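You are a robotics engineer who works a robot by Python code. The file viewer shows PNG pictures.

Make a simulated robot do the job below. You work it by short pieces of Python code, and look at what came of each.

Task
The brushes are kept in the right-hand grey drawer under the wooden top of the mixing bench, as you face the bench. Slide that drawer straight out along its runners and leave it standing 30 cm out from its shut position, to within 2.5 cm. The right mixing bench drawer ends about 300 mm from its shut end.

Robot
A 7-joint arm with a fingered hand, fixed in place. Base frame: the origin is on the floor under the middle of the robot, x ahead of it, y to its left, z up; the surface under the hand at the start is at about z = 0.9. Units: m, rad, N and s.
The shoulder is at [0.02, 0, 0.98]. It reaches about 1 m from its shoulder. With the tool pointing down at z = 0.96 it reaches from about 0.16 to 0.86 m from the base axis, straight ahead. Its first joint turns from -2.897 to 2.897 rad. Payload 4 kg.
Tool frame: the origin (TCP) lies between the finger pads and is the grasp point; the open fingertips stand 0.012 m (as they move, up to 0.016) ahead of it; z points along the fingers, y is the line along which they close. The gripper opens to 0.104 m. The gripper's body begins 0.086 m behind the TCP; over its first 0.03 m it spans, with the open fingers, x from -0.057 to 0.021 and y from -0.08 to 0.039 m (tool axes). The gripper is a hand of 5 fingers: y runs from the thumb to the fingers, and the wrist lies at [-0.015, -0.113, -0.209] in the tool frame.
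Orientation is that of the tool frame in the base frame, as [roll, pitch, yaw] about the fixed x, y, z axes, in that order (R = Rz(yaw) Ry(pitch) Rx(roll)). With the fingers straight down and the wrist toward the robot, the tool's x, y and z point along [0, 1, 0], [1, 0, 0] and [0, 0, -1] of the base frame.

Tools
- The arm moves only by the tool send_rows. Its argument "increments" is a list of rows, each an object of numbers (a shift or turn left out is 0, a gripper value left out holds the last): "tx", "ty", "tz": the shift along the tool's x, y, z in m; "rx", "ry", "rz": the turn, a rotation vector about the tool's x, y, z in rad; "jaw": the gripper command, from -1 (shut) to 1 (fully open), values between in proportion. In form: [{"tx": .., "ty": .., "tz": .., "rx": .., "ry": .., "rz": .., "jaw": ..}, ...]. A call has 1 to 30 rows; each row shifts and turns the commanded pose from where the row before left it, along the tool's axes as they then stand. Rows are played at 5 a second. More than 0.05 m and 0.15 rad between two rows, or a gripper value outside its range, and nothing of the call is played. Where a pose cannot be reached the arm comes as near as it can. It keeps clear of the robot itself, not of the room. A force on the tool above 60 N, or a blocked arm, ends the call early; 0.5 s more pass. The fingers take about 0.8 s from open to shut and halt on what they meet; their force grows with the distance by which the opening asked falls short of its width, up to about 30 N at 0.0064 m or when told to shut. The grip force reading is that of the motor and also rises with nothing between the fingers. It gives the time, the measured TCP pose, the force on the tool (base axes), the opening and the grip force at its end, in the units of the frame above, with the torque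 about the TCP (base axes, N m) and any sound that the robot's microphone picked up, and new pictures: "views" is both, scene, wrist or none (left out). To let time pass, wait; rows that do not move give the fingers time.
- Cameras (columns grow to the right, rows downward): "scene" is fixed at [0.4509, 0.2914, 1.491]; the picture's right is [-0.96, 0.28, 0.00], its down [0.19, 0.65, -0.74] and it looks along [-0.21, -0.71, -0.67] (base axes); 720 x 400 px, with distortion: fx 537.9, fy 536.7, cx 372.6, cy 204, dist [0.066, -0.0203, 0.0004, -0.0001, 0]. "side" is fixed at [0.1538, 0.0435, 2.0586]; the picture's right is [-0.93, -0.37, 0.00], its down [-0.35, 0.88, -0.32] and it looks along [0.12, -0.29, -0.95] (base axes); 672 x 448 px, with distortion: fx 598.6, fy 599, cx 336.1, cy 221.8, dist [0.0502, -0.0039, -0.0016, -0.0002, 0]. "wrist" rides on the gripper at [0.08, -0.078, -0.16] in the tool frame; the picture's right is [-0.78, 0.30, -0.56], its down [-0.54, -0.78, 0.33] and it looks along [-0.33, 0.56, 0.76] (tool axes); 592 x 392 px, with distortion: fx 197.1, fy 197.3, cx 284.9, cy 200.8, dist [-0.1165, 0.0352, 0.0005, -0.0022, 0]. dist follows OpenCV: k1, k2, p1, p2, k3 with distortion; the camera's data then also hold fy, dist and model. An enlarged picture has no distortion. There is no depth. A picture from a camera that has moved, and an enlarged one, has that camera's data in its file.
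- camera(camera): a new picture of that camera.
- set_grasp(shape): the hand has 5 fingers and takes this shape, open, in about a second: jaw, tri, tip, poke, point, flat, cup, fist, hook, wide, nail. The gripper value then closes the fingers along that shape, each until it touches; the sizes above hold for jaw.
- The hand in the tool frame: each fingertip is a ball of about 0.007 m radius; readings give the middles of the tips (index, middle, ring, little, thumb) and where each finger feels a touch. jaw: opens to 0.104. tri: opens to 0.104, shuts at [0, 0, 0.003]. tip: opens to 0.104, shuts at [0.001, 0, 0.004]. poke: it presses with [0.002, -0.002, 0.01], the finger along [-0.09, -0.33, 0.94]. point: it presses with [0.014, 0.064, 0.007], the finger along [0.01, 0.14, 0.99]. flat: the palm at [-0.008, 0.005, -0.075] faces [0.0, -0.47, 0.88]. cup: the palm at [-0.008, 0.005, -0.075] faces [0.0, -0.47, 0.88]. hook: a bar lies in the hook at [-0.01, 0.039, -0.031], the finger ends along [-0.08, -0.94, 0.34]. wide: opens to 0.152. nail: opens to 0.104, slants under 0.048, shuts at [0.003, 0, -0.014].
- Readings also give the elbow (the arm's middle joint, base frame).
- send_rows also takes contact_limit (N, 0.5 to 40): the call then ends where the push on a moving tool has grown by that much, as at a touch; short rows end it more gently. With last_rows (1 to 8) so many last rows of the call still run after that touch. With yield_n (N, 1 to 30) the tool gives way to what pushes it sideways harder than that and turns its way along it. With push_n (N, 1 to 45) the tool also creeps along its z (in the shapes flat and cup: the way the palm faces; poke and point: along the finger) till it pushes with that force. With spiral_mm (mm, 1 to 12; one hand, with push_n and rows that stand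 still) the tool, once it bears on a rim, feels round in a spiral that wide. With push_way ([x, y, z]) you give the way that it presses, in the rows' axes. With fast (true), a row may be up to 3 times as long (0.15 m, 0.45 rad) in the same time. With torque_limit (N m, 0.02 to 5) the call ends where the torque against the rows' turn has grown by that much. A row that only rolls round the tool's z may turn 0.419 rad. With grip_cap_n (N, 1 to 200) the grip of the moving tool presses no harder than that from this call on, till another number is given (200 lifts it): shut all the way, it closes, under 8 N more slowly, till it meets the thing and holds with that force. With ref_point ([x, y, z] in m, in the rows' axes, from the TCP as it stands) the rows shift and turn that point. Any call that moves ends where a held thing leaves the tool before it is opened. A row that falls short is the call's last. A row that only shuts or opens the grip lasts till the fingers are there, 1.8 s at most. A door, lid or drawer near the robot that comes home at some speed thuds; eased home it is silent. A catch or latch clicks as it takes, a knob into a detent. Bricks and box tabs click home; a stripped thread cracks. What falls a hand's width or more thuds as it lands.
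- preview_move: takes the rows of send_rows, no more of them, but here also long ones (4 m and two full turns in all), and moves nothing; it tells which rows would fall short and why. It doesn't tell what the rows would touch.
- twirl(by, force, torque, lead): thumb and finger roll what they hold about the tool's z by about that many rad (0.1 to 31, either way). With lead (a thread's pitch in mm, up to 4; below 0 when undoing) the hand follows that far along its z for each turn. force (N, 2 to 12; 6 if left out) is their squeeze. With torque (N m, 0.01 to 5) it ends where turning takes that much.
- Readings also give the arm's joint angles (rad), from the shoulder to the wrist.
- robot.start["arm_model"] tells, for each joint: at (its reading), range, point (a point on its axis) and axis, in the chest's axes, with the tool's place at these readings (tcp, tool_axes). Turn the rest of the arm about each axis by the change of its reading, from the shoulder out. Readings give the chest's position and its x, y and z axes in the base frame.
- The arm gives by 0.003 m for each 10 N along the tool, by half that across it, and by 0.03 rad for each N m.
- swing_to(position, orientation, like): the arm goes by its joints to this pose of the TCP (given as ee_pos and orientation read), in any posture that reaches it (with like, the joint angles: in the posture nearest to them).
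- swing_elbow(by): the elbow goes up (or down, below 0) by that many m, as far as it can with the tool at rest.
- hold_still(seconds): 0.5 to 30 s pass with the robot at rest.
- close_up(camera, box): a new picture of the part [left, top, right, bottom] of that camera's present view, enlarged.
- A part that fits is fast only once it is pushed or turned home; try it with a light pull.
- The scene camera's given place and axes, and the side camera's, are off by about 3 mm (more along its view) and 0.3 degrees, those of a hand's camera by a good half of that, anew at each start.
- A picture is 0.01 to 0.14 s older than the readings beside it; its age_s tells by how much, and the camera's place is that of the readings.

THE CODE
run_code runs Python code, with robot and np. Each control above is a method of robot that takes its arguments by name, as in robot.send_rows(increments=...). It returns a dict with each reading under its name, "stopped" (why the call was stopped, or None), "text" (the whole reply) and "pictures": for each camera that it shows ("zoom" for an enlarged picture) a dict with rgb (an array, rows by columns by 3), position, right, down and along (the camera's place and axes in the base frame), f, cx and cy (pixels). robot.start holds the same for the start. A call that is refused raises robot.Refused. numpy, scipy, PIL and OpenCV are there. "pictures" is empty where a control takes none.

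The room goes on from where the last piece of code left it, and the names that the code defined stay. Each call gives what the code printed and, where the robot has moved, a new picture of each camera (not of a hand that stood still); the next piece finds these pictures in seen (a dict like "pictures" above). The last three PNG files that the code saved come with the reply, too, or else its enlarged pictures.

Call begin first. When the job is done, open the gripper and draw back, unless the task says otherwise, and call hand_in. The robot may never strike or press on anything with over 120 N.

Request:
begin()

```text
The code runs in /workdir/runs/start0.
time_s: 0.0
ee_pos: [0.3515, -0.4435, 0.9652]
orientation: [-3.142, 0.0, 1.571]
contact_force: [1.0, -0.4, -0.3]
ft_torque: [0.0, 0.01, -0.01]
finger_gap: 0.1035
gripper_force: 0.0
shape: jaw
fingertips: [[0.0061, 0.0577, 0.0024], [-0.011, 0.0588, 0.004], [-0.0279, 0.0585, 0.0001], [-0.0428, 0.0578, -0.019], [0.0005, -0.0592, 0.0019]]
joint angles: [1.122, 0.433, -0.005, 1.546, 0.714, 0.984, -1.48]
elbow: [0.0882, -0.1409, 1.3243]
chest position: [0.001, -0.0008, 0.9806]
chest axes: [[1.0, 0.0, 0.0], [0.0, 1.0, 0.0], [0.0, 0.0, 1.0]]
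at 0 s; pictures: scene, wrist, side
```

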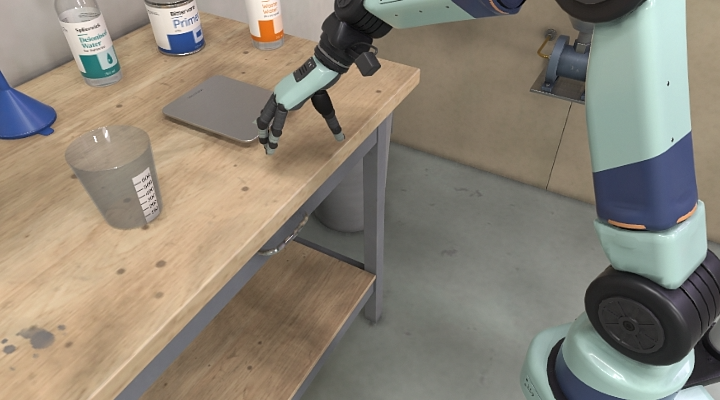

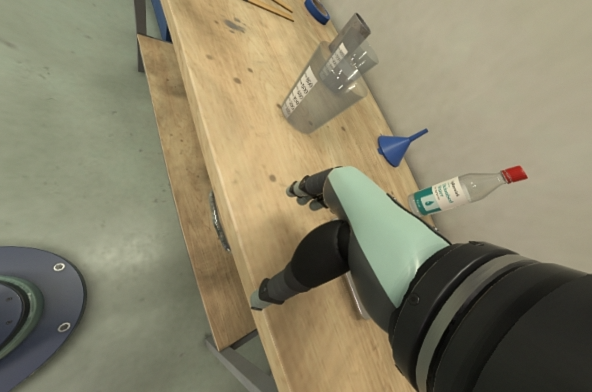

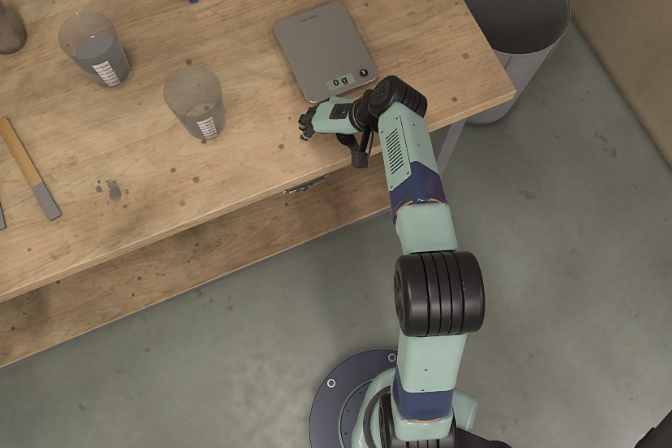

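```python
import numpy as np, cv2
from PIL import Image
print(robot.start.keys())
for k,v in robot.start['pictures'].items():
    print(k,{a:(b if a!='rgb' else b.shape) for a,b in v.items()})
print(robot.start['arm_model'])
r=robot.close_up(camera='scene',box=[220,170,400,290]); Image.fromarray(r['pictures']['zoom']['rgb']).save('a.png'); print(r['text']); zs=r['pictures']['zoom']
r=robot.close_up(camera='side',box=[250,140,370,220]); Image.fromarray(r['pictures']['zoom']['rgb']).save('b.png'); zd=r['pictures']['zoom']
r=robot.close_up(camera='wrist',box=[150,170,300,270]); Image.fromarray(r['pictures']['zoom']['rgb']).save('c.png'); zw=r['pictures']['zoom']
for z in (zs,zd,zw): print({a:(b if a!='rgb' else b.shape) for a,b in z.items()})
```

```text
dict_keys(['stopped', 'text', 'time_s', 'ee_pos', 'orientation', 'contact_force', 'ft_torque', 'finger_gap', 'gripper_force', 'shape', 'fingertips', 'joint angles', 'elbow', 'chest position', 'chest axes', 'pictures', 'arm_model'])
scene {'position': array([0.4509, 0.2914, 1.491 ]), 'right': array([-0.9602,  0.2792,  0.    ]), 'down': array([ 0.1884,  0.6479, -0.7381]), 'along': array([-0.2061, -0.7087, -0.6747]), 'f': 537.9, 'cx': 372.6, 'cy': 204.0, 'fy': 536.7, 'dist': array([ 0.066 , -0.0203,  0.0004, -0.0001,  0.    ]), 'model': 'radial', 'age_s': 0.056, 'rgb': (400, 720, 3)}
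wrist {'position': array([ 0.2725, -0.3634,  1.1241]), 'right': array([ 0.2966, -0.7759,  0.5568]), 'down': array([-0.7763, -0.5355, -0.3327]), 'along': array([ 0.5563, -0.3335, -0.7611]), 'f': 197.1, 'cx': 284.9, 'cy': 200.8, 'fy': 197.3, 'dist': array([-0.1165,  0.0352,  0.0005, -0.0022,  0.    ]), 'model': 'radial', 'age_s': 0.041, 'rgb': (392, 592, 3)}
side {'position': array([0.1538, 0.0435, 2.0586]), 'right': array([-0.9303, -0.3667,  0.    ]), 'down': array([-0.3479,  0.8828, -0.3156]), 'along': array([ 0.1157, -0.2936, -0.9489]), 'f': 598.6, 'cx': 336.1, 'cy': 221.8, 'fy': 599.0, 'dist': array([ 0.0502, -0.0039, -0.0016, -0.0002,  0.    ]), 'model': 'radial', 'age_s': 0.037, 'rgb': (448, 672, 3)}
{'at': [1.12155, 0.43249, -0.00576, 1.54654, 0.71419, 0.98384, -1.48039], 'range': [[-2.86234, 2.86234], [-1.46608, 2.05949], [-2.56563, 2.56563], [0.03491, 2.6529], [-2.86234, 2.86234], [-2.00713, 2.00713], [-3.00197, 3.00197]], 'point': [[0.02, 0.0, -0.19], [0.02, 0.0, 0.0], [0.0408, -0.043, 0.1035], [0.0892, -0.1435, 0.345], [0.137, -0.2443, 0.2967], [0.2387, -0.4586, 0.1941], [0.2808, -0.4586, 0.1382]], 'axis': [[0.0, 0.0, -1.0], [0.9008, 0.4343, 0.0], [0.1821, -0.3776, 0.9079], [0.903, 0.4296, -0.0024], [0.3935, -0.8292, -0.397], [0.7953, 0.0904, 0.5994], [0.6019, 0.0001, -0.7986]], 'slides': [False, False, False, False, False, False, False], 'tcp': [0.3522, -0.4436, -0.0151], 'tool_axes': [[-0.0002, 1.0, 0.0], [1.0, 0.0002, 0.0001], [0.0001, 0.0, -1.0]]}
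3.32 times; it has an f, cx and cy of its own
{'position': array([0.4509, 0.2914, 1.491 ]), 'right': array([-0.9602,  0.2792,  0.    ]), 'down': array([ 0.1884,  0.6479, -0.7381]), 'along': array([-0.2061, -0.7087, -0.6747]), 'f': 1784.9, 'cx': 566.3, 'cy': 113.0, 'age_s': 0.056, 'rgb': (399, 720, 3)}
{'position': array([0.1538, 0.0435, 2.0586]), 'right': array([-0.9303, -0.3667,  0.    ]), 'down': array([-0.3479,  0.8828, -0.3156]), 'along': array([ 0.1157, -0.2936, -0.9489]), 'f': 3354.2, 'cx': 481.9, 'cy': 457.4, 'age_s': 0.037, 'rgb': (448, 672, 3)}
{'position': array([ 0.2725, -0.3634,  1.1241]), 'right': array([ 0.2966, -0.7759,  0.5568]), 'down': array([-0.7763, -0.5355, -0.3327]), 'along': array([ 0.5563, -0.3335, -0.7611]), 'f': 731.2, 'cx': 532.5, 'cy': 120.2, 'age_s': 0.041, 'rgb': (393, 592, 3)}
at 0 s; pictures: a.png, b.png, c.png
```

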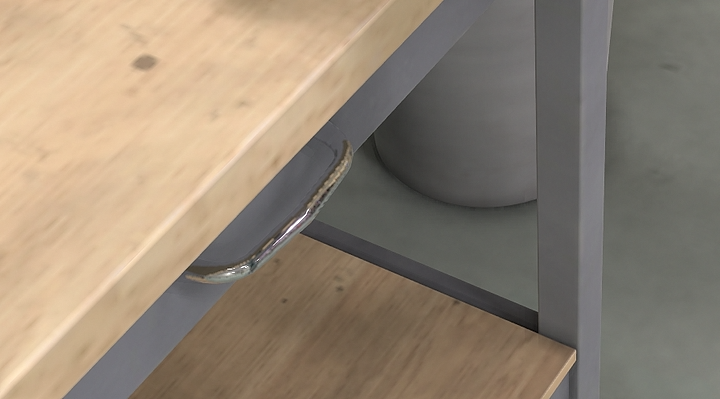

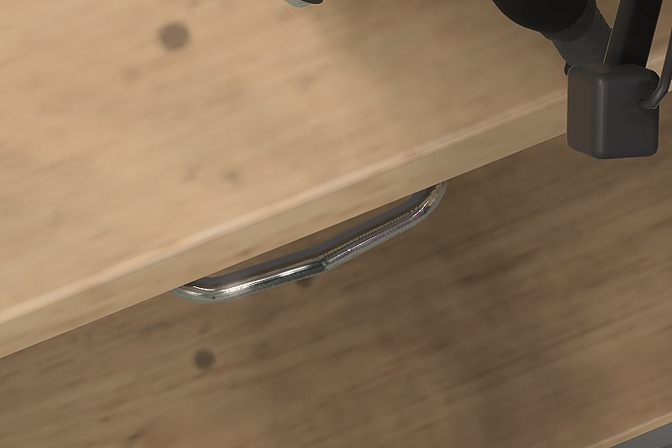

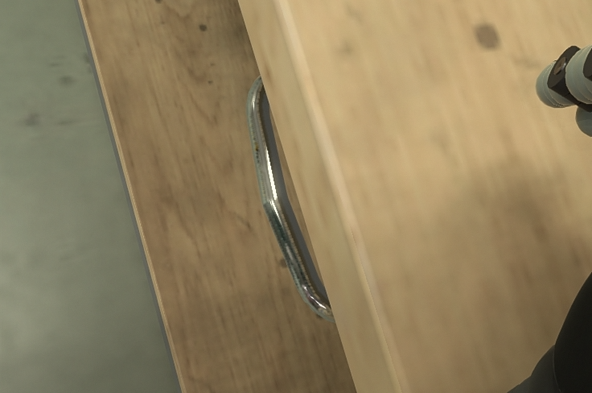

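```python
from scipy.spatial.transform import Rotation as Rot
np.set_printoptions(precision=4,suppress=True)
def ray(c,u,v):
    if 'dist' in c and c['dist'] is not None:
        K=np.array([[c['f'],0,c['cx']],[0,c.get('fy',c['f']),c['cy']],[0,0,1]])
        x,y=cv2.undistortPointsIter(np.array([[[u,v]]],float),K,np.array(c['dist'],float),None,None,(3,100,1e-9))[0,0] if hasattr(cv2,'undistortPointsIter') else cv2.undistortPoints(np.array([[[u,v]]],float),K,np.array(c['dist'],float))[0,0]
    else:
        x,y=(u-c['cx'])/c['f'],(v-c['cy'])/c['f']
    d=x*np.array(c['right'])+y*np.array(c['down'])+np.array(c['along'])
    return np.array(c['position']),d/np.linalg.norm(d)
def proj(c,P):
    q=np.array(P)-c['position']; q=np.array([q@c['right'],q@c['down'],q@c['along']])
    if 'dist' in c:
        K=np.array([[c['f'],0,c['cx']],[0,c.get('fy',c['f']),c['cy']],[0,0,1]])
        return cv2.projectPoints(q[None],np.zeros(3),np.zeros(3),K,np.array(c['dist'],float))[0].ravel()
    return np.array([q[0]/q[2]*c['f']+c['cx'],q[1]/q[2]*c['f']+c['cy']])
def tri(*obs):
    A=np.zeros((3,3));b=np.zeros(3);rs=[]
    for c,u,v in obs:
        o,d=ray(c,u,v);M=np.eye(3)-np.outer(d,d);A+=M;b+=M@o;rs.append((o,M))
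    P=np.linalg.solve(A,b)
    return P,[round(float(np.linalg.norm(M@(P-o))),4) for o,M in rs]
def onz(c,u,v,z):
    o,d=ray(c,u,v);return o+d*(z-o[2])/d[2]
print('handle mid',tri((zs,283,236),(zd,325,262),(zw,270,203)))
print('stain',tri((zs,144,63),(zd,174,36),(zw,487,37)))
print('handle L',tri((zs,210,275),(zd,205,295),(zw,255,100)))
print('handle R',tri((zs,347,160),(zd,428,207),(zw,315,303)))
S=robot.start['pictures']
print('corner',tri((S['scene'],419,69),(S['side'],516,91)))
for p in [(516,91),(300,172),(0,294)]: print(onz(S['side'],*p,0.9))
for p in [(419,69),(250,243),(100,399)]: print(onz(S['scene'],*p,0.9))
for k in S: Image.fromarray(S[k]['rgb']).resize((S[k]['rgb'].shape[1]*2,S[k]['rgb'].shape[0]*2),Image.LANCZOS).save(k+'.png')
```

```text
handle mid (array([ 0.4046, -0.4083,  0.7709]), [0.0064, 0.0031, 0.0054])
stain (array([ 0.4659, -0.4324,  0.8926]), [0.0012, 0.0019, 0.0017])
handle L (array([ 0.4442, -0.3755,  0.7823]), [0.0107, 0.0041, 0.0069])
handle R (array([ 0.3664, -0.4423,  0.7884]), [0.0008, 0.0024, 0.0028])
corner (array([ 0.0397, -0.7443,  0.8917]), [0.0006, 0.0006])
[ 0.0399 -0.7383  0.9   ]
[ 0.4058 -0.3895  0.9   ]
[0.845  0.0604 0.9   ]
[ 0.0458 -0.7306  0.9   ]
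[ 0.4716 -0.2972  0.9   ]
[ 0.6634 -0.0977  0.9   ]
at 0 s; pictures: scene.png, wrist.png, side.png
```

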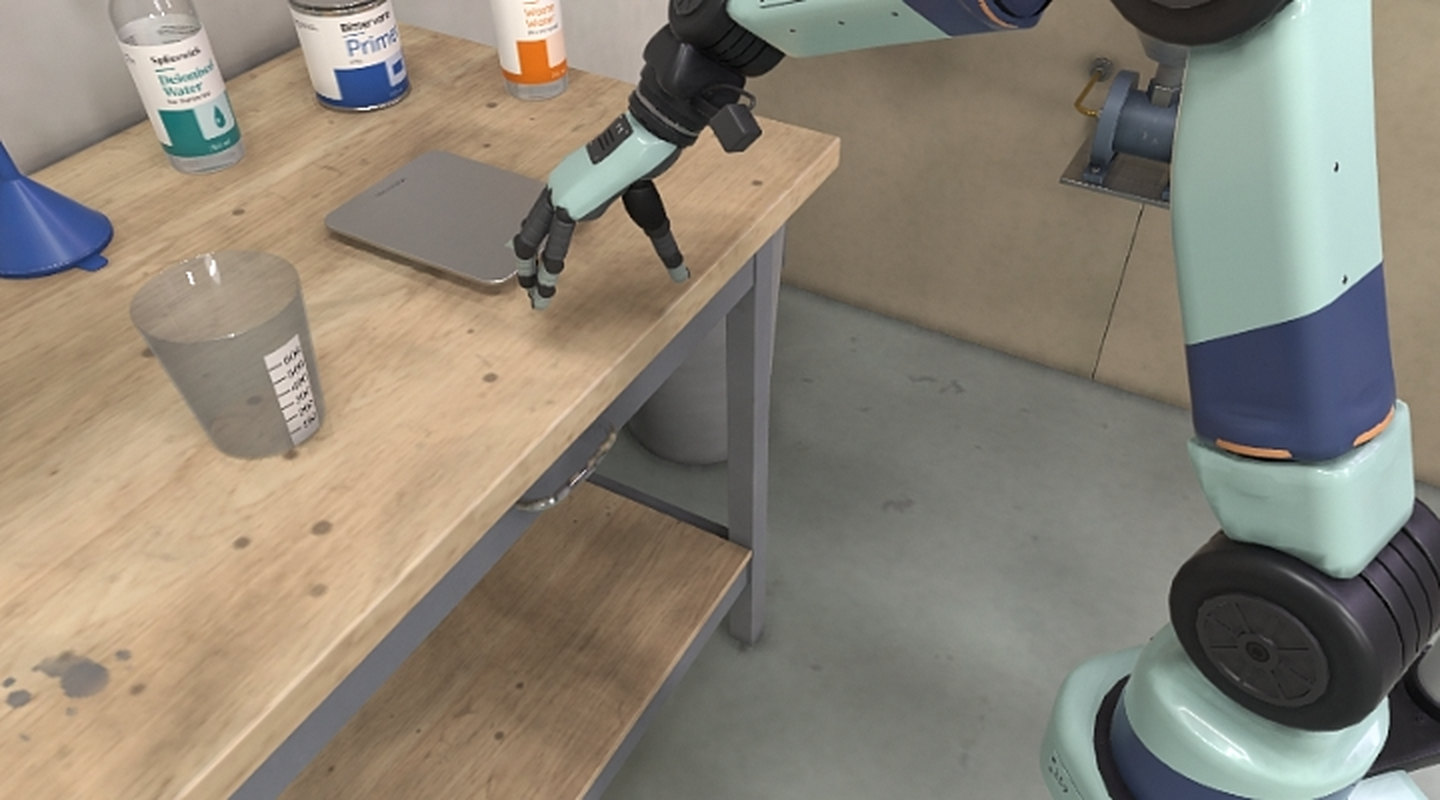

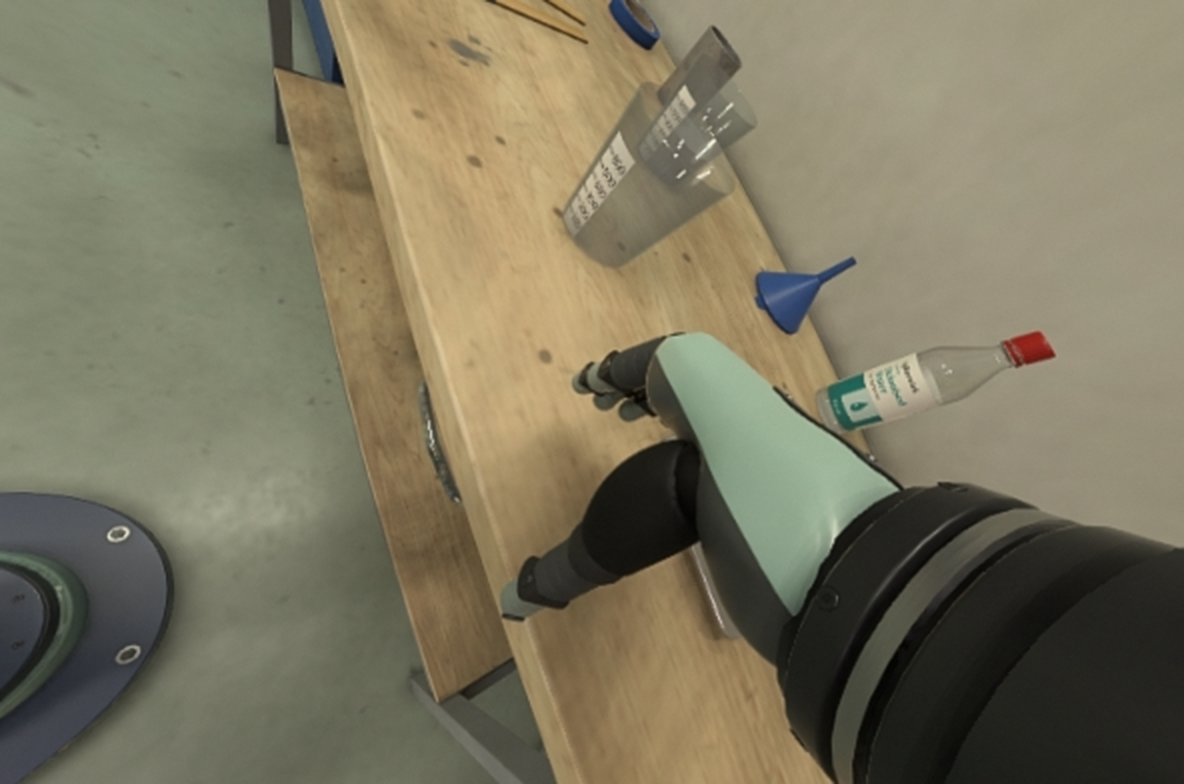

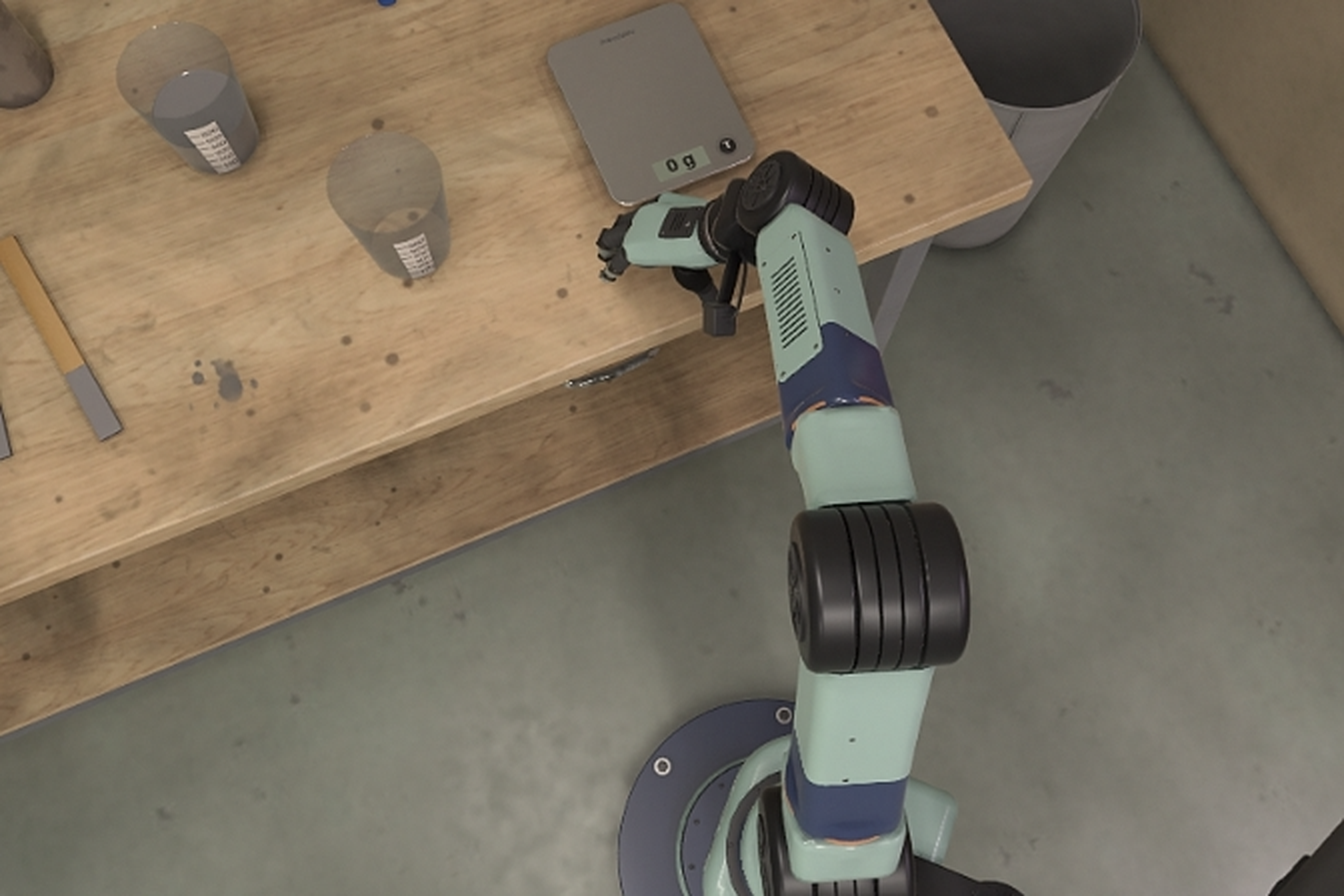

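```python
up=np.array([0,0,1.])
ang=np.radians(44.9)
e=np.array([np.cos(ang),np.sin(ang),0]); inn=np.array([np.sin(ang),-np.cos(ang),0])
def B(a,i,z): return a*e+i*inn+z*up
def toB(P): return np.array([P@e,P@inn,P[2]])
last=robot.start
def pose(r=None):
    r=r or last
    return np.array(r['ee_pos']),Rot.from_euler('xyz',r['orientation']).as_matrix()
def RA(th,yaw=0):
    t=np.radians(th)
    z=inn*np.sin(t)-up*np.cos(t); y=inn*np.cos(t)+up*np.sin(t)
    return Rot.from_rotvec(up*np.radians(yaw)).as_matrix()@np.column_stack([np.cross(y,z),y,z])
def mkrows(wps,step=0.02,rstep=0.07,start=None,jaw=None):
    p,R=start or pose(); rows=[]
    for P,Q in wps:
        rv=Rot.from_matrix(R.T@Q).as_rotvec()
        n=max(1,int(np.ceil(max(np.linalg.norm(P-p)/step,np.linalg.norm(rv)/rstep))))
        dp=(P-p)/n; dR=Rot.from_rotvec(rv/n).as_matrix()
        for i in range(n):
            t=R.T@dp
            row=dict(tx=float(t[0]),ty=float(t[1]),tz=float(t[2]),rx=float(rv[0]/n),ry=float(rv[1]/n),rz=float(rv[2]/n))
            if jaw is not None: row['jaw']=jaw
            rows.append(row); R=R@dR
        p=P
    return rows
def show(r):
    p,R=pose(r)
    print('t',r['time_s'],'stop',r['stopped'],'B',toB(p),'F(B)',toB(np.array(r['contact_force'])),'T',r['ft_torque'],'gap',r['finger_gap'],'gf',r['gripper_force'],'q',r['joint angles'],'elbow',r['elbow'])
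def go(wps,step=0.02,rstep=0.07,jaw=None,verbose=False,**kw):
    global last
    rows=mkrows(wps,step,rstep,jaw=jaw)
    for i in range(0,len(rows),30):
        last=robot.send_rows(increments=rows[i:i+30],**kw); show(last)
        if verbose: print(last['text'])
        if last['stopped']: break
    return last
def prev(wps,start=None):
    r=robot.preview_move(increments=mkrows(wps,0.05,0.15,start=start)); print(r['text'])
p,R=pose(); print(toB(p), toB(np.array([0.4046,-0.4083,0.7709])),toB(np.array([0.0397,-0.7443,0.8917])))
wps=[(p+up*0.04,R),(B(0,0.44,1.0),RA(10)),(B(0,0.43,0.82),RA(25))]
prev(wps)
```

```text
[-0.0641  0.5623  0.9652] [-0.0016  0.5748  0.7709] [-0.4973  0.5552  0.8917]
every row is in reach
fingertips at the last pose, as now bent (base frame): [[0.347, -0.339, 0.841], [0.335, -0.351, 0.841], [0.322, -0.362, 0.845], [0.305, -0.366, 0.861], [0.267, -0.267, 0.793]]
at 0 s; pictures: scene, wrist, side
```

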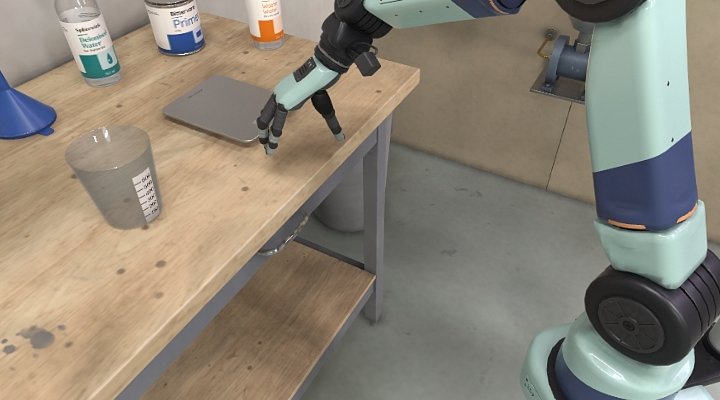

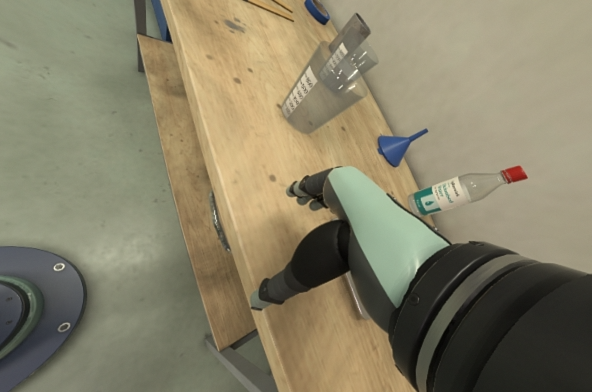

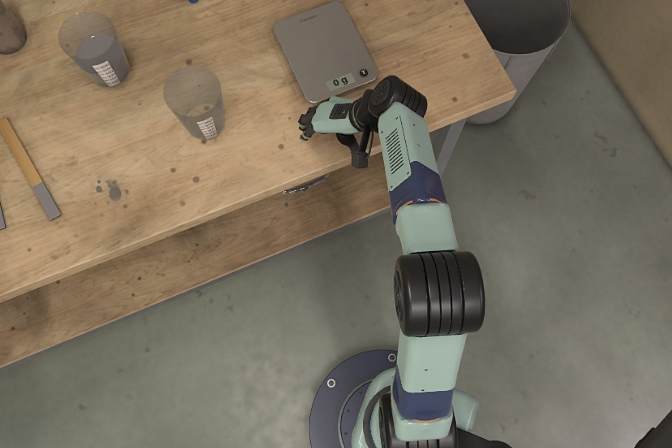

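```python
go(wps,step=0.02,rstep=0.07)
print(last['text'])
```

```text
t 6.6 stop None B [0.     0.4309 0.8193] F(B) [-0.212   0.0711  0.3   ] T [-0.02, -0.01, -0.02] gap 0.1039 gf 0.0 q [-1.129, -0.888, -1.946, 2.532, 0.269, -0.916, -0.972] elbow [-0.1062, -0.2633, 1.22]
time_s: 6.6
ee_pos: [0.3042, -0.3052, 0.8193]
orientation: [2.705, 0.0, 0.782]
contact_force: [-0.1, -0.2, 0.3]
ft_torque: [-0.02, -0.01, -0.02]
finger_gap: 0.1039
gripper_force: 0.0
shape: jaw
fingertips: [[0.0061, 0.0577, 0.0024], [-0.011, 0.0588, 0.004], [-0.0279, 0.0585, 0.0001], [-0.0428, 0.0578, -0.019], [0.0005, -0.0592, 0.0019]]
joint angles: [-1.129, -0.888, -1.946, 2.532, 0.269, -0.916, -0.972]
elbow: [-0.1062, -0.2633, 1.22]
joints allow a turn about the tool's z of: [5.236, -4.363]
chest position: [0.001, -0.0008, 0.9806]
chest axes: [[1.0, 0.0, 0.0], [0.0, 1.0, 0.0], [0.0, 0.0, 1.0]]
at 7 s; pictures: scene, wrist, side
```

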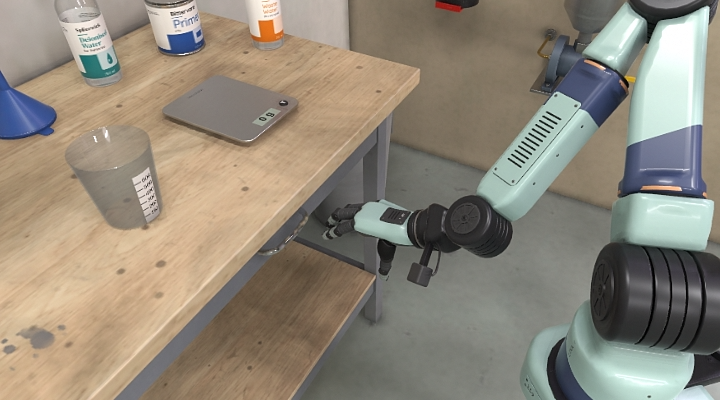

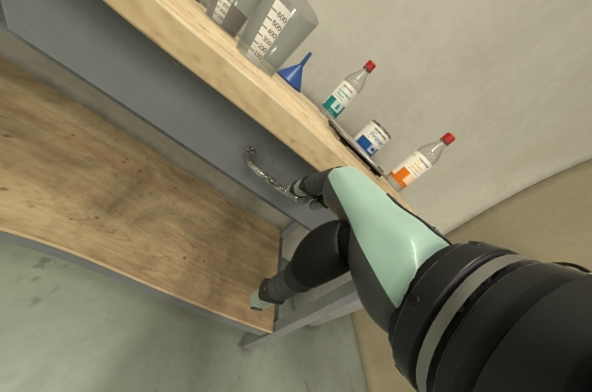

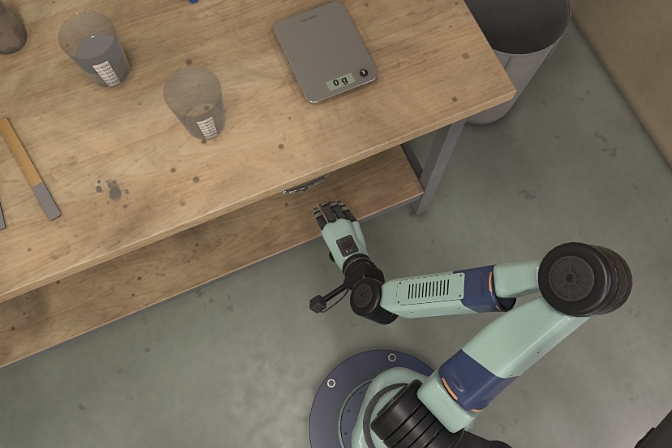

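```python
W1=seen['wrist']; 
def rect(c,inplane,a0,a1,z0,z1,ppm=1000):
    aa,zz=np.meshgrid(np.arange(a0,a1,-1/ppm),np.arange(z0,z1,-1/ppm))
    P=aa[...,None]*e+inplane*inn+zz[...,None]*up-c['position']
    q=np.stack([P@c['right'],P@c['down'],P@c['along']],-1).reshape(-1,3)
    K=np.array([[c['f'],0,c['cx']],[0,c.get('fy',c['f']),c['cy']],[0,0,1]])
    uv=cv2.projectPoints(q,np.zeros(3),np.zeros(3),K,np.array(c.get('dist',np.zeros(5)),float))[0].reshape(aa.shape+(2,)).astype(np.float32)
    return cv2.remap(c['rgb'],uv[...,0],uv[...,1],cv2.INTER_CUBIC)
Image.fromarray(rect(W1,0.605,1.0,-0.6,1.0,0.55,800)).save('a.png')
r=robot.close_up(camera='wrist',box=[215,120,335,220]); zw1=r['pictures']['zoom']; Image.fromarray(zw1['rgb']).save('b.png')
r=robot.close_up(camera='wrist',box=[0,0,200,140]); zw1b=r['pictures']['zoom']; Image.fromarray(zw1b['rgb']).save('c.png')
```

```text
at 7 s; pictures: a.png, b.png, c.png
```

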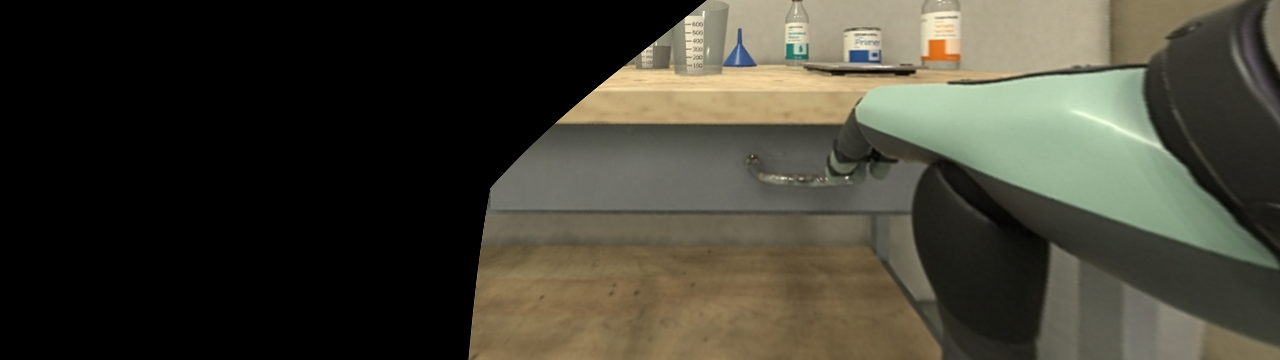

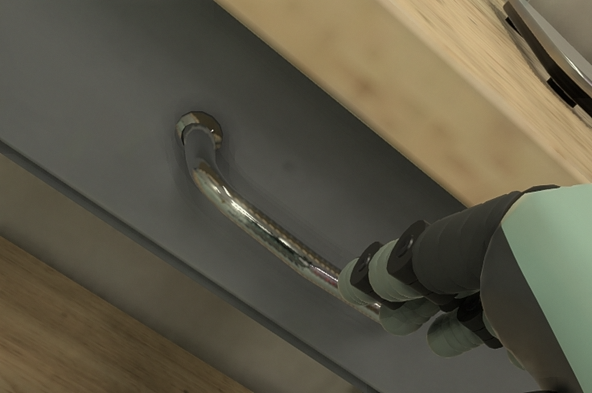

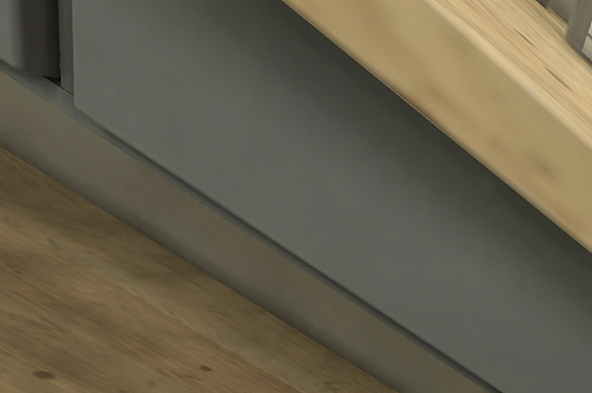

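```python
prev([(B(0.08,0.45,0.80),RA(25,35))])
go([(B(0.08,0.45,0.80),RA(25,35))],step=0.02,rstep=0.07)
W2=robot.camera(camera='wrist')['pictures']['wrist']
Image.fromarray(rect(W2,0.605,1.5,-0.6,1.0,0.55,600)).save('a.png')
prev([(B(-0.07,0.46,0.79),RA(25,0))])
go([(B(-0.07,0.46,0.79),RA(25,0))],step=0.02,rstep=0.07)
W3=robot.camera(camera='wrist')['pictures']['wrist']
Image.fromarray(W2['rgb']).save('b.png')
u,v=proj(W3,B(0,0.585,0.79)); print(u,v)
zw3=robot.close_up(camera='wrist',box=[int(u-70),int(v-55),int(u+70),int(v+55)])['pictures']['zoom']; Image.fromarray(zw3['rgb']).save('c.png')
```

```text
every row is in reach
fingertips at the last pose, as now bent (base frame): [[0.428, -0.265, 0.822], [0.426, -0.282, 0.822], [0.422, -0.299, 0.825], [0.41, -0.312, 0.842], [0.322, -0.253, 0.774]]
t 9.0 stop None B [0.0793 0.4498 0.8011] F(B) [0.4956 0.3527 0.4   ] T [-0.02, -0.04, -0.03] gap 0.1039 gf 0.0 q [-1.129, -1.082, -1.965, 2.342, -0.143, -0.333, -1.114] elbow [-0.1239, -0.3019, 1.1578]
every row is in reach
fingertips at the last pose, as now bent (base frame): [[0.318, -0.408, 0.811], [0.307, -0.421, 0.81], [0.294, -0.432, 0.814], [0.276, -0.436, 0.83], [0.238, -0.337, 0.763]]
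t 11.4 stop None B [-0.0667  0.4607  0.7886] F(B) [-0.1419 -0.2826  0.5   ] T [0.0, 0.0, 0.01] gap 0.1039 gf 0.0 q [-0.993, -1.03, -2.051, 2.396, 0.061, -0.74, -1.04] elbow [-0.1562, -0.2744, 1.1771]
248.09310477737262 148.00410341487574
at 11 s; pictures: scene, wrist, side, a.png, b.png, c.png
```

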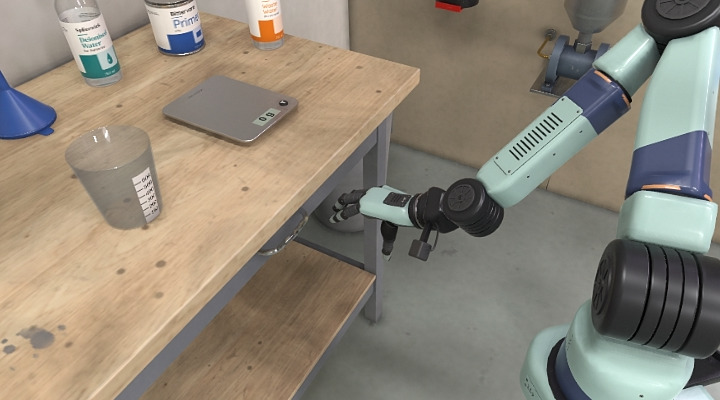

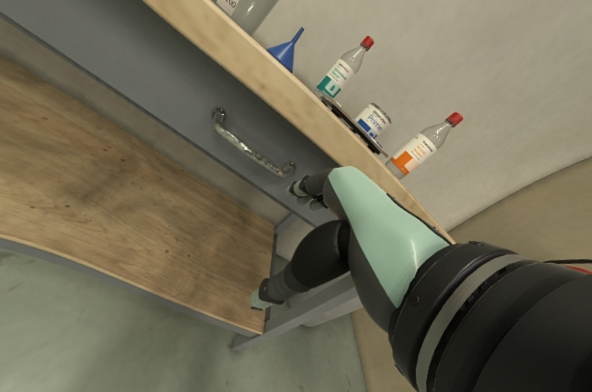

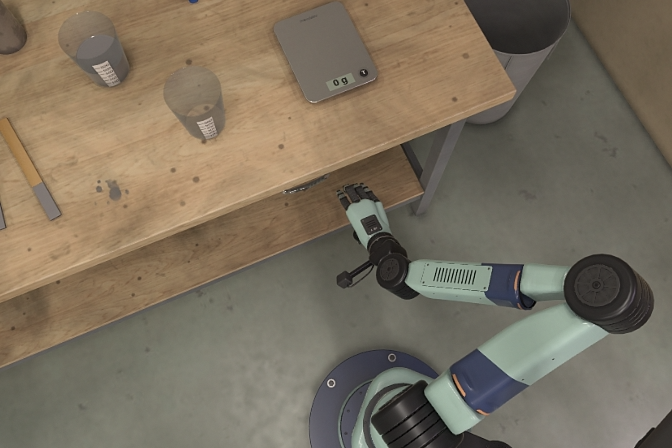

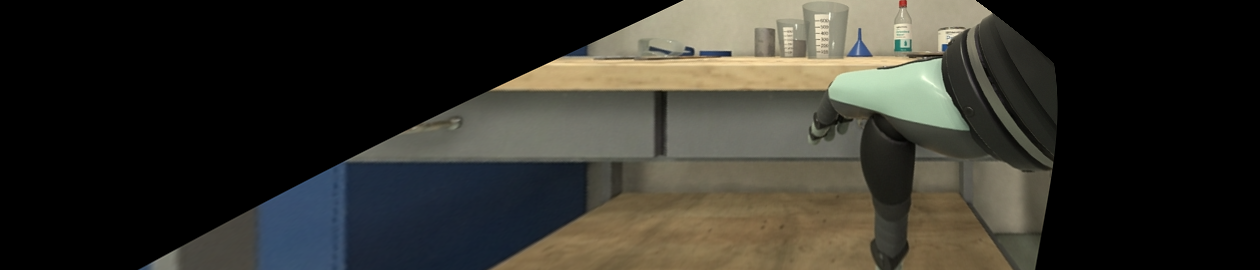

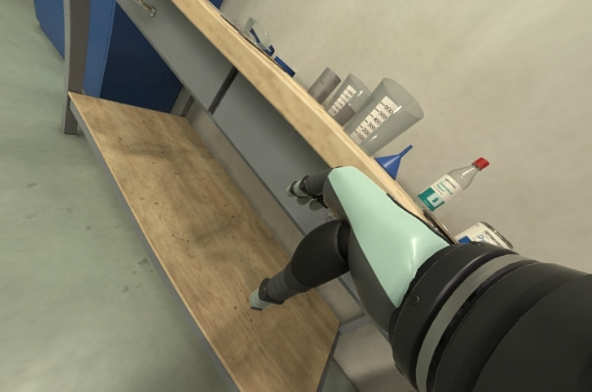

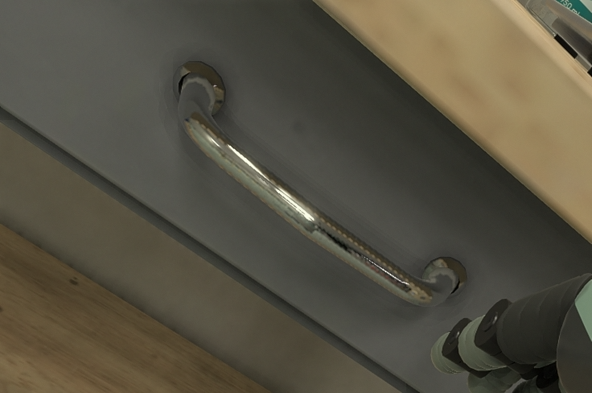

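```python
def tb(*o):
    P,r=tri(*o); return toB(P),r
print('roseL',tb((zw1,199,134),(zw3,201,87)))
print('mid',tb((zw1,283,249),(zw3,312,224),(zd,325,262),(zw,270,203)))
print('mid',tb((zw3,312,224),(zd,325,262)))
print('mid',tb((zw3,312,224),(zw,270,203)))
print('dot',tb((zw1,290,166),(zw3,299,128)))
def onin(c,u,v,i):
    o,d=ray(c,u,v);return toB(o+d*(i-o@inn)/(d@inn))
def onzB(c,u,v,z): return toB(onz(c,u,v,z))
for i in (0.60,0.605,0.61,0.615):
    print(i,onin(zw3,201,87,i),onin(zw3,443,277,i),onin(zw1,199,134,i),'bottom',onin(zw3,0,106,i),onin(zw3,410,385,i))
print('top lower edge',onin(zw3,314,0,0.556),onin(zw3,591,244,0.556))
for z in (0.785,0.79,0.795):
    print(z)
    for c,pts in ((zw3,[(192,122),(312,224),(420,294)]),(zd,[(205,295),(325,262),(420,213)]),(zw,[(255,110),(270,203),(310,298)])):
        print([onzB(c,*p,z) for p in pts])
# bench edge direction
for c,pts in ((S['side'],[(516,91),(300,172),(0,294)]),(S['scene'],[(419,69),(250,243),(100,399)])):
    print([onzB(c,*p,0.893) for p in pts])
```

```text
roseL (array([0.0581, 0.607 , 0.7953]), [0.0005, 0.0005])
mid (array([-0.0017,  0.5654,  0.7925]), [0.0082, 0.0042, 0.0009, 0.0049])
mid (array([-0.0039,  0.5656,  0.7939]), [0.0018, 0.0018])
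mid (array([-0.0057,  0.5607,  0.7961]), [0.0004, 0.0004])
dot (array([0.0185, 0.6079, 0.8076]), [0.0003, 0.0003])
0.6 [0.0568 0.6    0.7983] [-0.0684  0.6     0.7966] [0.0587 0.6    0.7978] bottom [0.1169 0.6    0.7399] [-0.0937  0.6     0.7397]
0.605 [0.0576 0.605  0.7965] [-0.0698  0.605   0.7947] [0.0583 0.605  0.7956] bottom [0.1188 0.605  0.7371] [-0.0956  0.605   0.7368]
0.61 [0.0584 0.61   0.7947] [-0.0712  0.61    0.7929] [0.058  0.61   0.7934] bottom [0.1207 0.61   0.7342] [-0.0975  0.61    0.7339]
0.615 [0.0592 0.615  0.7928] [-0.0727  0.615   0.7911] [0.0576 0.615  0.7913] bottom [0.1226 0.615  0.7313] [-0.0994  0.615   0.7311]
top lower edge [0.0341 0.556  0.859 ] [-0.0895  0.556   0.8582]
0.785
[array([0.053 , 0.5978, 0.785 ]), array([-0.0071,  0.5867,  0.785 ]), array([-0.0644,  0.5954,  0.785 ])]
[array([0.0472, 0.5751, 0.785 ]), array([-0.0031,  0.569 ,  0.785 ]), array([-0.0471,  0.5735,  0.785 ])]
[array([0.0415, 0.57  , 0.785 ]), array([-0.0041,  0.5643,  0.785 ]), array([-0.0515,  0.5694,  0.785 ])]
0.79
[array([0.0512, 0.5858, 0.79  ]), array([-0.0063,  0.5751,  0.79  ]), array([-0.0611,  0.5834,  0.79  ])]
[array([0.0476, 0.5731, 0.79  ]), array([-0.0025,  0.5671,  0.79  ]), array([-0.0464,  0.5716,  0.79  ])]
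[array([0.04  , 0.5683, 0.79  ]), array([-0.005 ,  0.5626,  0.79  ]), array([-0.0517,  0.5677,  0.79  ])]
0.795
[array([0.0494, 0.5737, 0.795 ]), array([-0.0055,  0.5634,  0.795 ]), array([-0.0578,  0.5714,  0.795 ])]
[array([0.0479, 0.5712, 0.795 ]), array([-0.002 ,  0.5652,  0.795 ]), array([-0.0457,  0.5696,  0.795 ])]
[array([0.0384, 0.5665, 0.795 ]), array([-0.0059,  0.5609,  0.795 ]), array([-0.0519,  0.5659,  0.795 ])]
[array([-0.4967,  0.554 ,  0.893 ]), array([0.0117, 0.5652, 0.893 ]), array([0.6442, 0.5566, 0.893 ])]
[array([-0.4952,  0.555 ,  0.893 ]), array([0.1195, 0.5486, 0.893 ]), array([0.3995, 0.5425, 0.893 ])]
at 11 s; pictures: none, as the robot has not moved
```

```python
def RB(psi,yaw=0):
    t=np.radians(psi)
    z=inn*np.cos(t)-up*np.sin(t); y=-up*np.cos(t)-inn*np.sin(t)
    return Rot.from_rotvec(up*np.radians(yaw)).as_matrix()@np.column_stack([np.cross(y,z),y,z])
wv=np.array([0.015,0.113,0.209])
P0=B(-0.02,0.44,0.785);R0=RA(15)
Wp=P0-R0@wv; print(toB(Wp))
ax=np.array([0,0.6,0.8])
wps=[(P0,R0)]
for k in range(1,7):
    Rk=R0@Rot.from_rotvec(ax*np.radians(30*k)).as_matrix(); wps.append((Wp+Rk@wv,Rk)); print(toB(wps[-1][0]))
wps.append((B(-0.012,0.47,0.80),RB(15)))
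print(len(mkrows(wps,0.05,0.15)))
r=robot.preview_move(increments=mkrows(wps,0.1,0.3)); print(r['text'])
```

```text
[-0.035   0.2768  0.9576]
[-0.0045  0.4475  0.7946]
[0.0028 0.4588 0.809 ]
[0.     0.4709 0.8243]
[-0.0122  0.4804  0.8365]
[-0.0305  0.485   0.8423]
[-0.05    0.4832  0.8401]
28
every row is in reach
fingertips at the last pose, as now bent (base frame): [[0.308, -0.338, 0.744], [0.32, -0.327, 0.743], [0.33, -0.312, 0.744], [0.328, -0.289, 0.751], [0.333, -0.355, 0.857]]
at 11 s; pictures: scene, wrist, side
```

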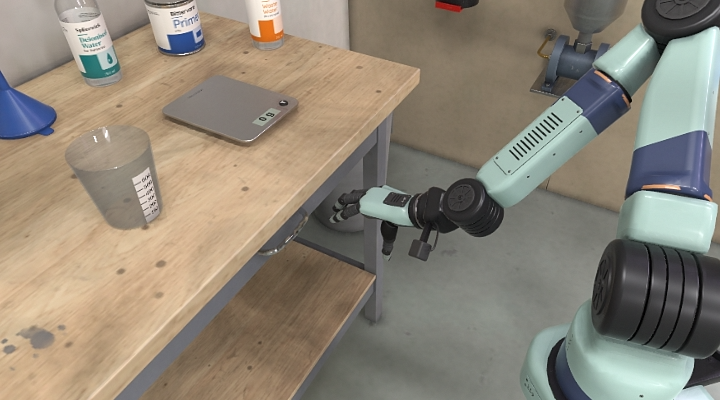

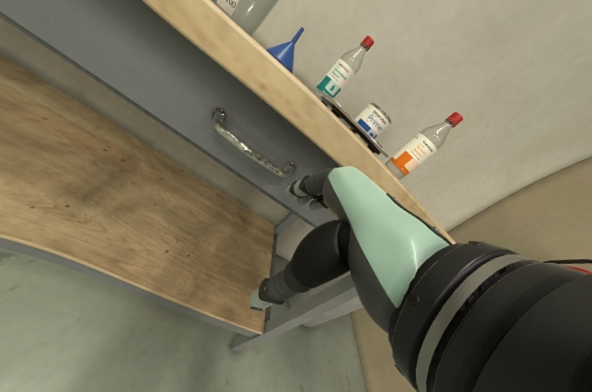

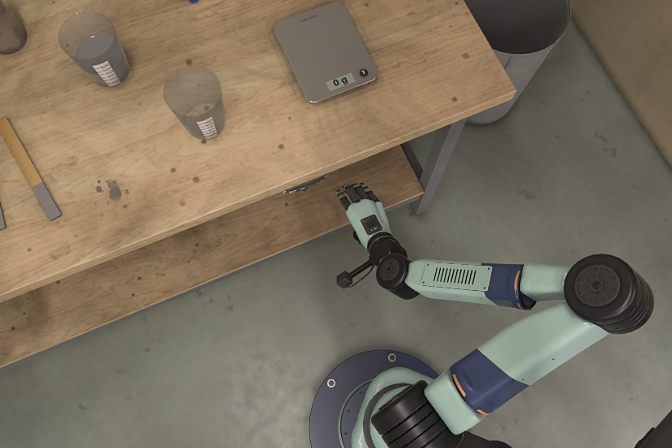

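```python
go(wps,step=0.02,rstep=0.1,jaw=-0.25)
print(last['text'])
```

```text
t 18.0 stop None B [-0.0225  0.4823  0.8395] F(B) [ 0.9189 -0.2137 -0.5   ] T [-0.01, 0.02, 0.03] gap 0.0387 gf 0.1 q [-1.023, -1.187, -1.822, 2.424, 0.599, -0.887, 0.85] elbow [-0.1648, -0.3014, 1.1237]
t 20.9 stop None B [-0.0162  0.4669  0.7994] F(B) [ 0.4946 -0.213  -0.2   ] T [-0.01, 0.0, 0.0] gap 0.0387 gf 0.0 q [-1.194, -1.11, -1.847, 2.384, 0.932, -0.906, 1.574] elbow [-0.1054, -0.317, 1.149]
time_s: 20.9
ee_pos: [0.3181, -0.3422, 0.7994]
orientation: [-1.831, -0.005, -2.358]
contact_force: [0.2, 0.5, -0.2]
ft_torque: [-0.01, 0.0, 0.0]
finger_gap: 0.0387
gripper_force: 0.0
shape: jaw
fingertips: [[0.0064, 0.0271, 0.004], [-0.0111, 0.0261, 0.0037], [-0.0283, 0.0266, 0.0001], [-0.0437, 0.0294, -0.0122], [-0.0002, -0.0272, 0.0029]]
joint angles: [-1.194, -1.11, -1.847, 2.384, 0.932, -0.906, 1.574]
elbow: [-0.1054, -0.317, 1.149]
joints allow a turn about the tool's z of: [1.222, -1.745]
chest position: [0.001, -0.0008, 0.9806]
chest axes: [[1.0, 0.0, 0.0], [0.0, 1.0, 0.0], [0.0, 0.0, 1.0]]
at 21 s; pictures: scene, wrist, side
```

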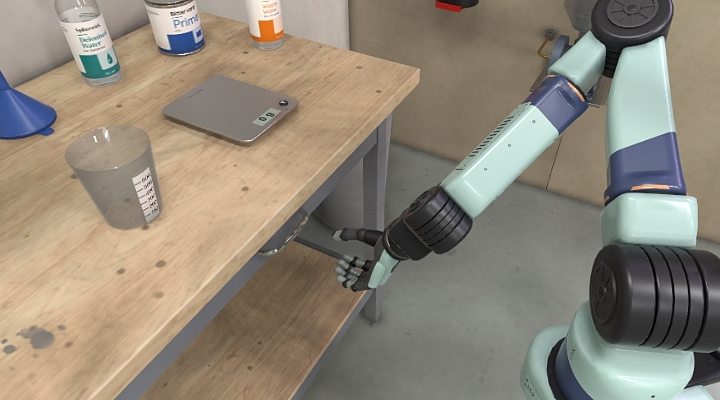

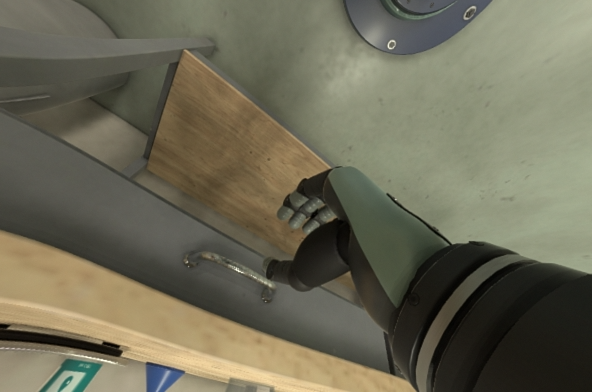

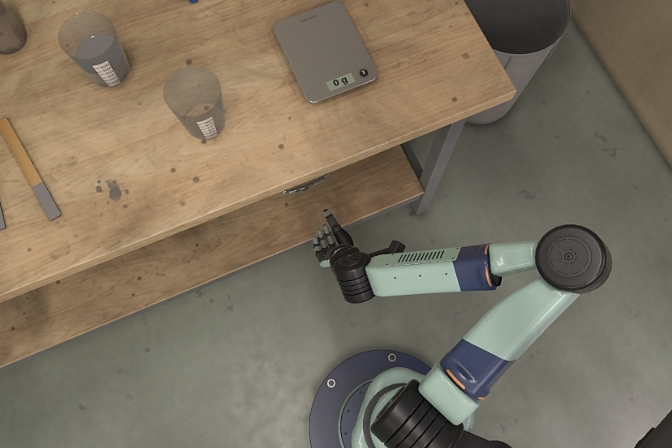

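```python
u,v=proj(seen['wrist'],B(-0.005,0.585,0.794))
zw4=robot.close_up(camera='wrist',box=[int(u-70),int(v-50),int(u+70),int(v+50)])['pictures']['zoom']; Image.fromarray(zw4['rgb']).save('a.png')
go([(B(-0.012,0.522,0.796),RB(15))],step=0.01,contact_limit=8)
W5=robot.camera(camera='wrist')['pictures']['wrist']
u,v=proj(W5,B(-0.005,0.575,0.794))
zw5=robot.close_up(camera='wrist',box=[int(u-85),int(v-60),int(u+85),int(v+60)])['pictures']['zoom']; Image.fromarray(zw5['rgb']).save('b.png')
for z in (zw4,zw5): print([proj(z,B(*p)) for p in [(0.058,0.607,0.795),(-0.07,0.607,0.794),(-0.005,0.564,0.794)]])
zs5=robot.close_up(camera='scene',box=[240,170,400,290])['pictures']['zoom']; Image.fromarray(zs5['rgb']).save('c.png')
```

```text
t 23.7 stop None B [-0.01    0.5229  0.7947] F(B) [-0.0708 -0.0706 -0.5   ] T [0.0, -0.02, -0.01] gap 0.0387 gf 0.0 q [-1.299, -1.134, -1.88, 2.222, 0.995, -0.869, 1.499] elbow [-0.0736, -0.3303, 1.1388]
[array([408.7872, 265.3198]), array([126.514 , 131.7794]), array([333.2834, 169.3801])]
[array([382.5043, 276.5817]), array([111.2545, 139.8705]), array([319.2085, 175.5868])]
at 24 s; pictures: scene, wrist, side, a.png, b.png, c.png
```

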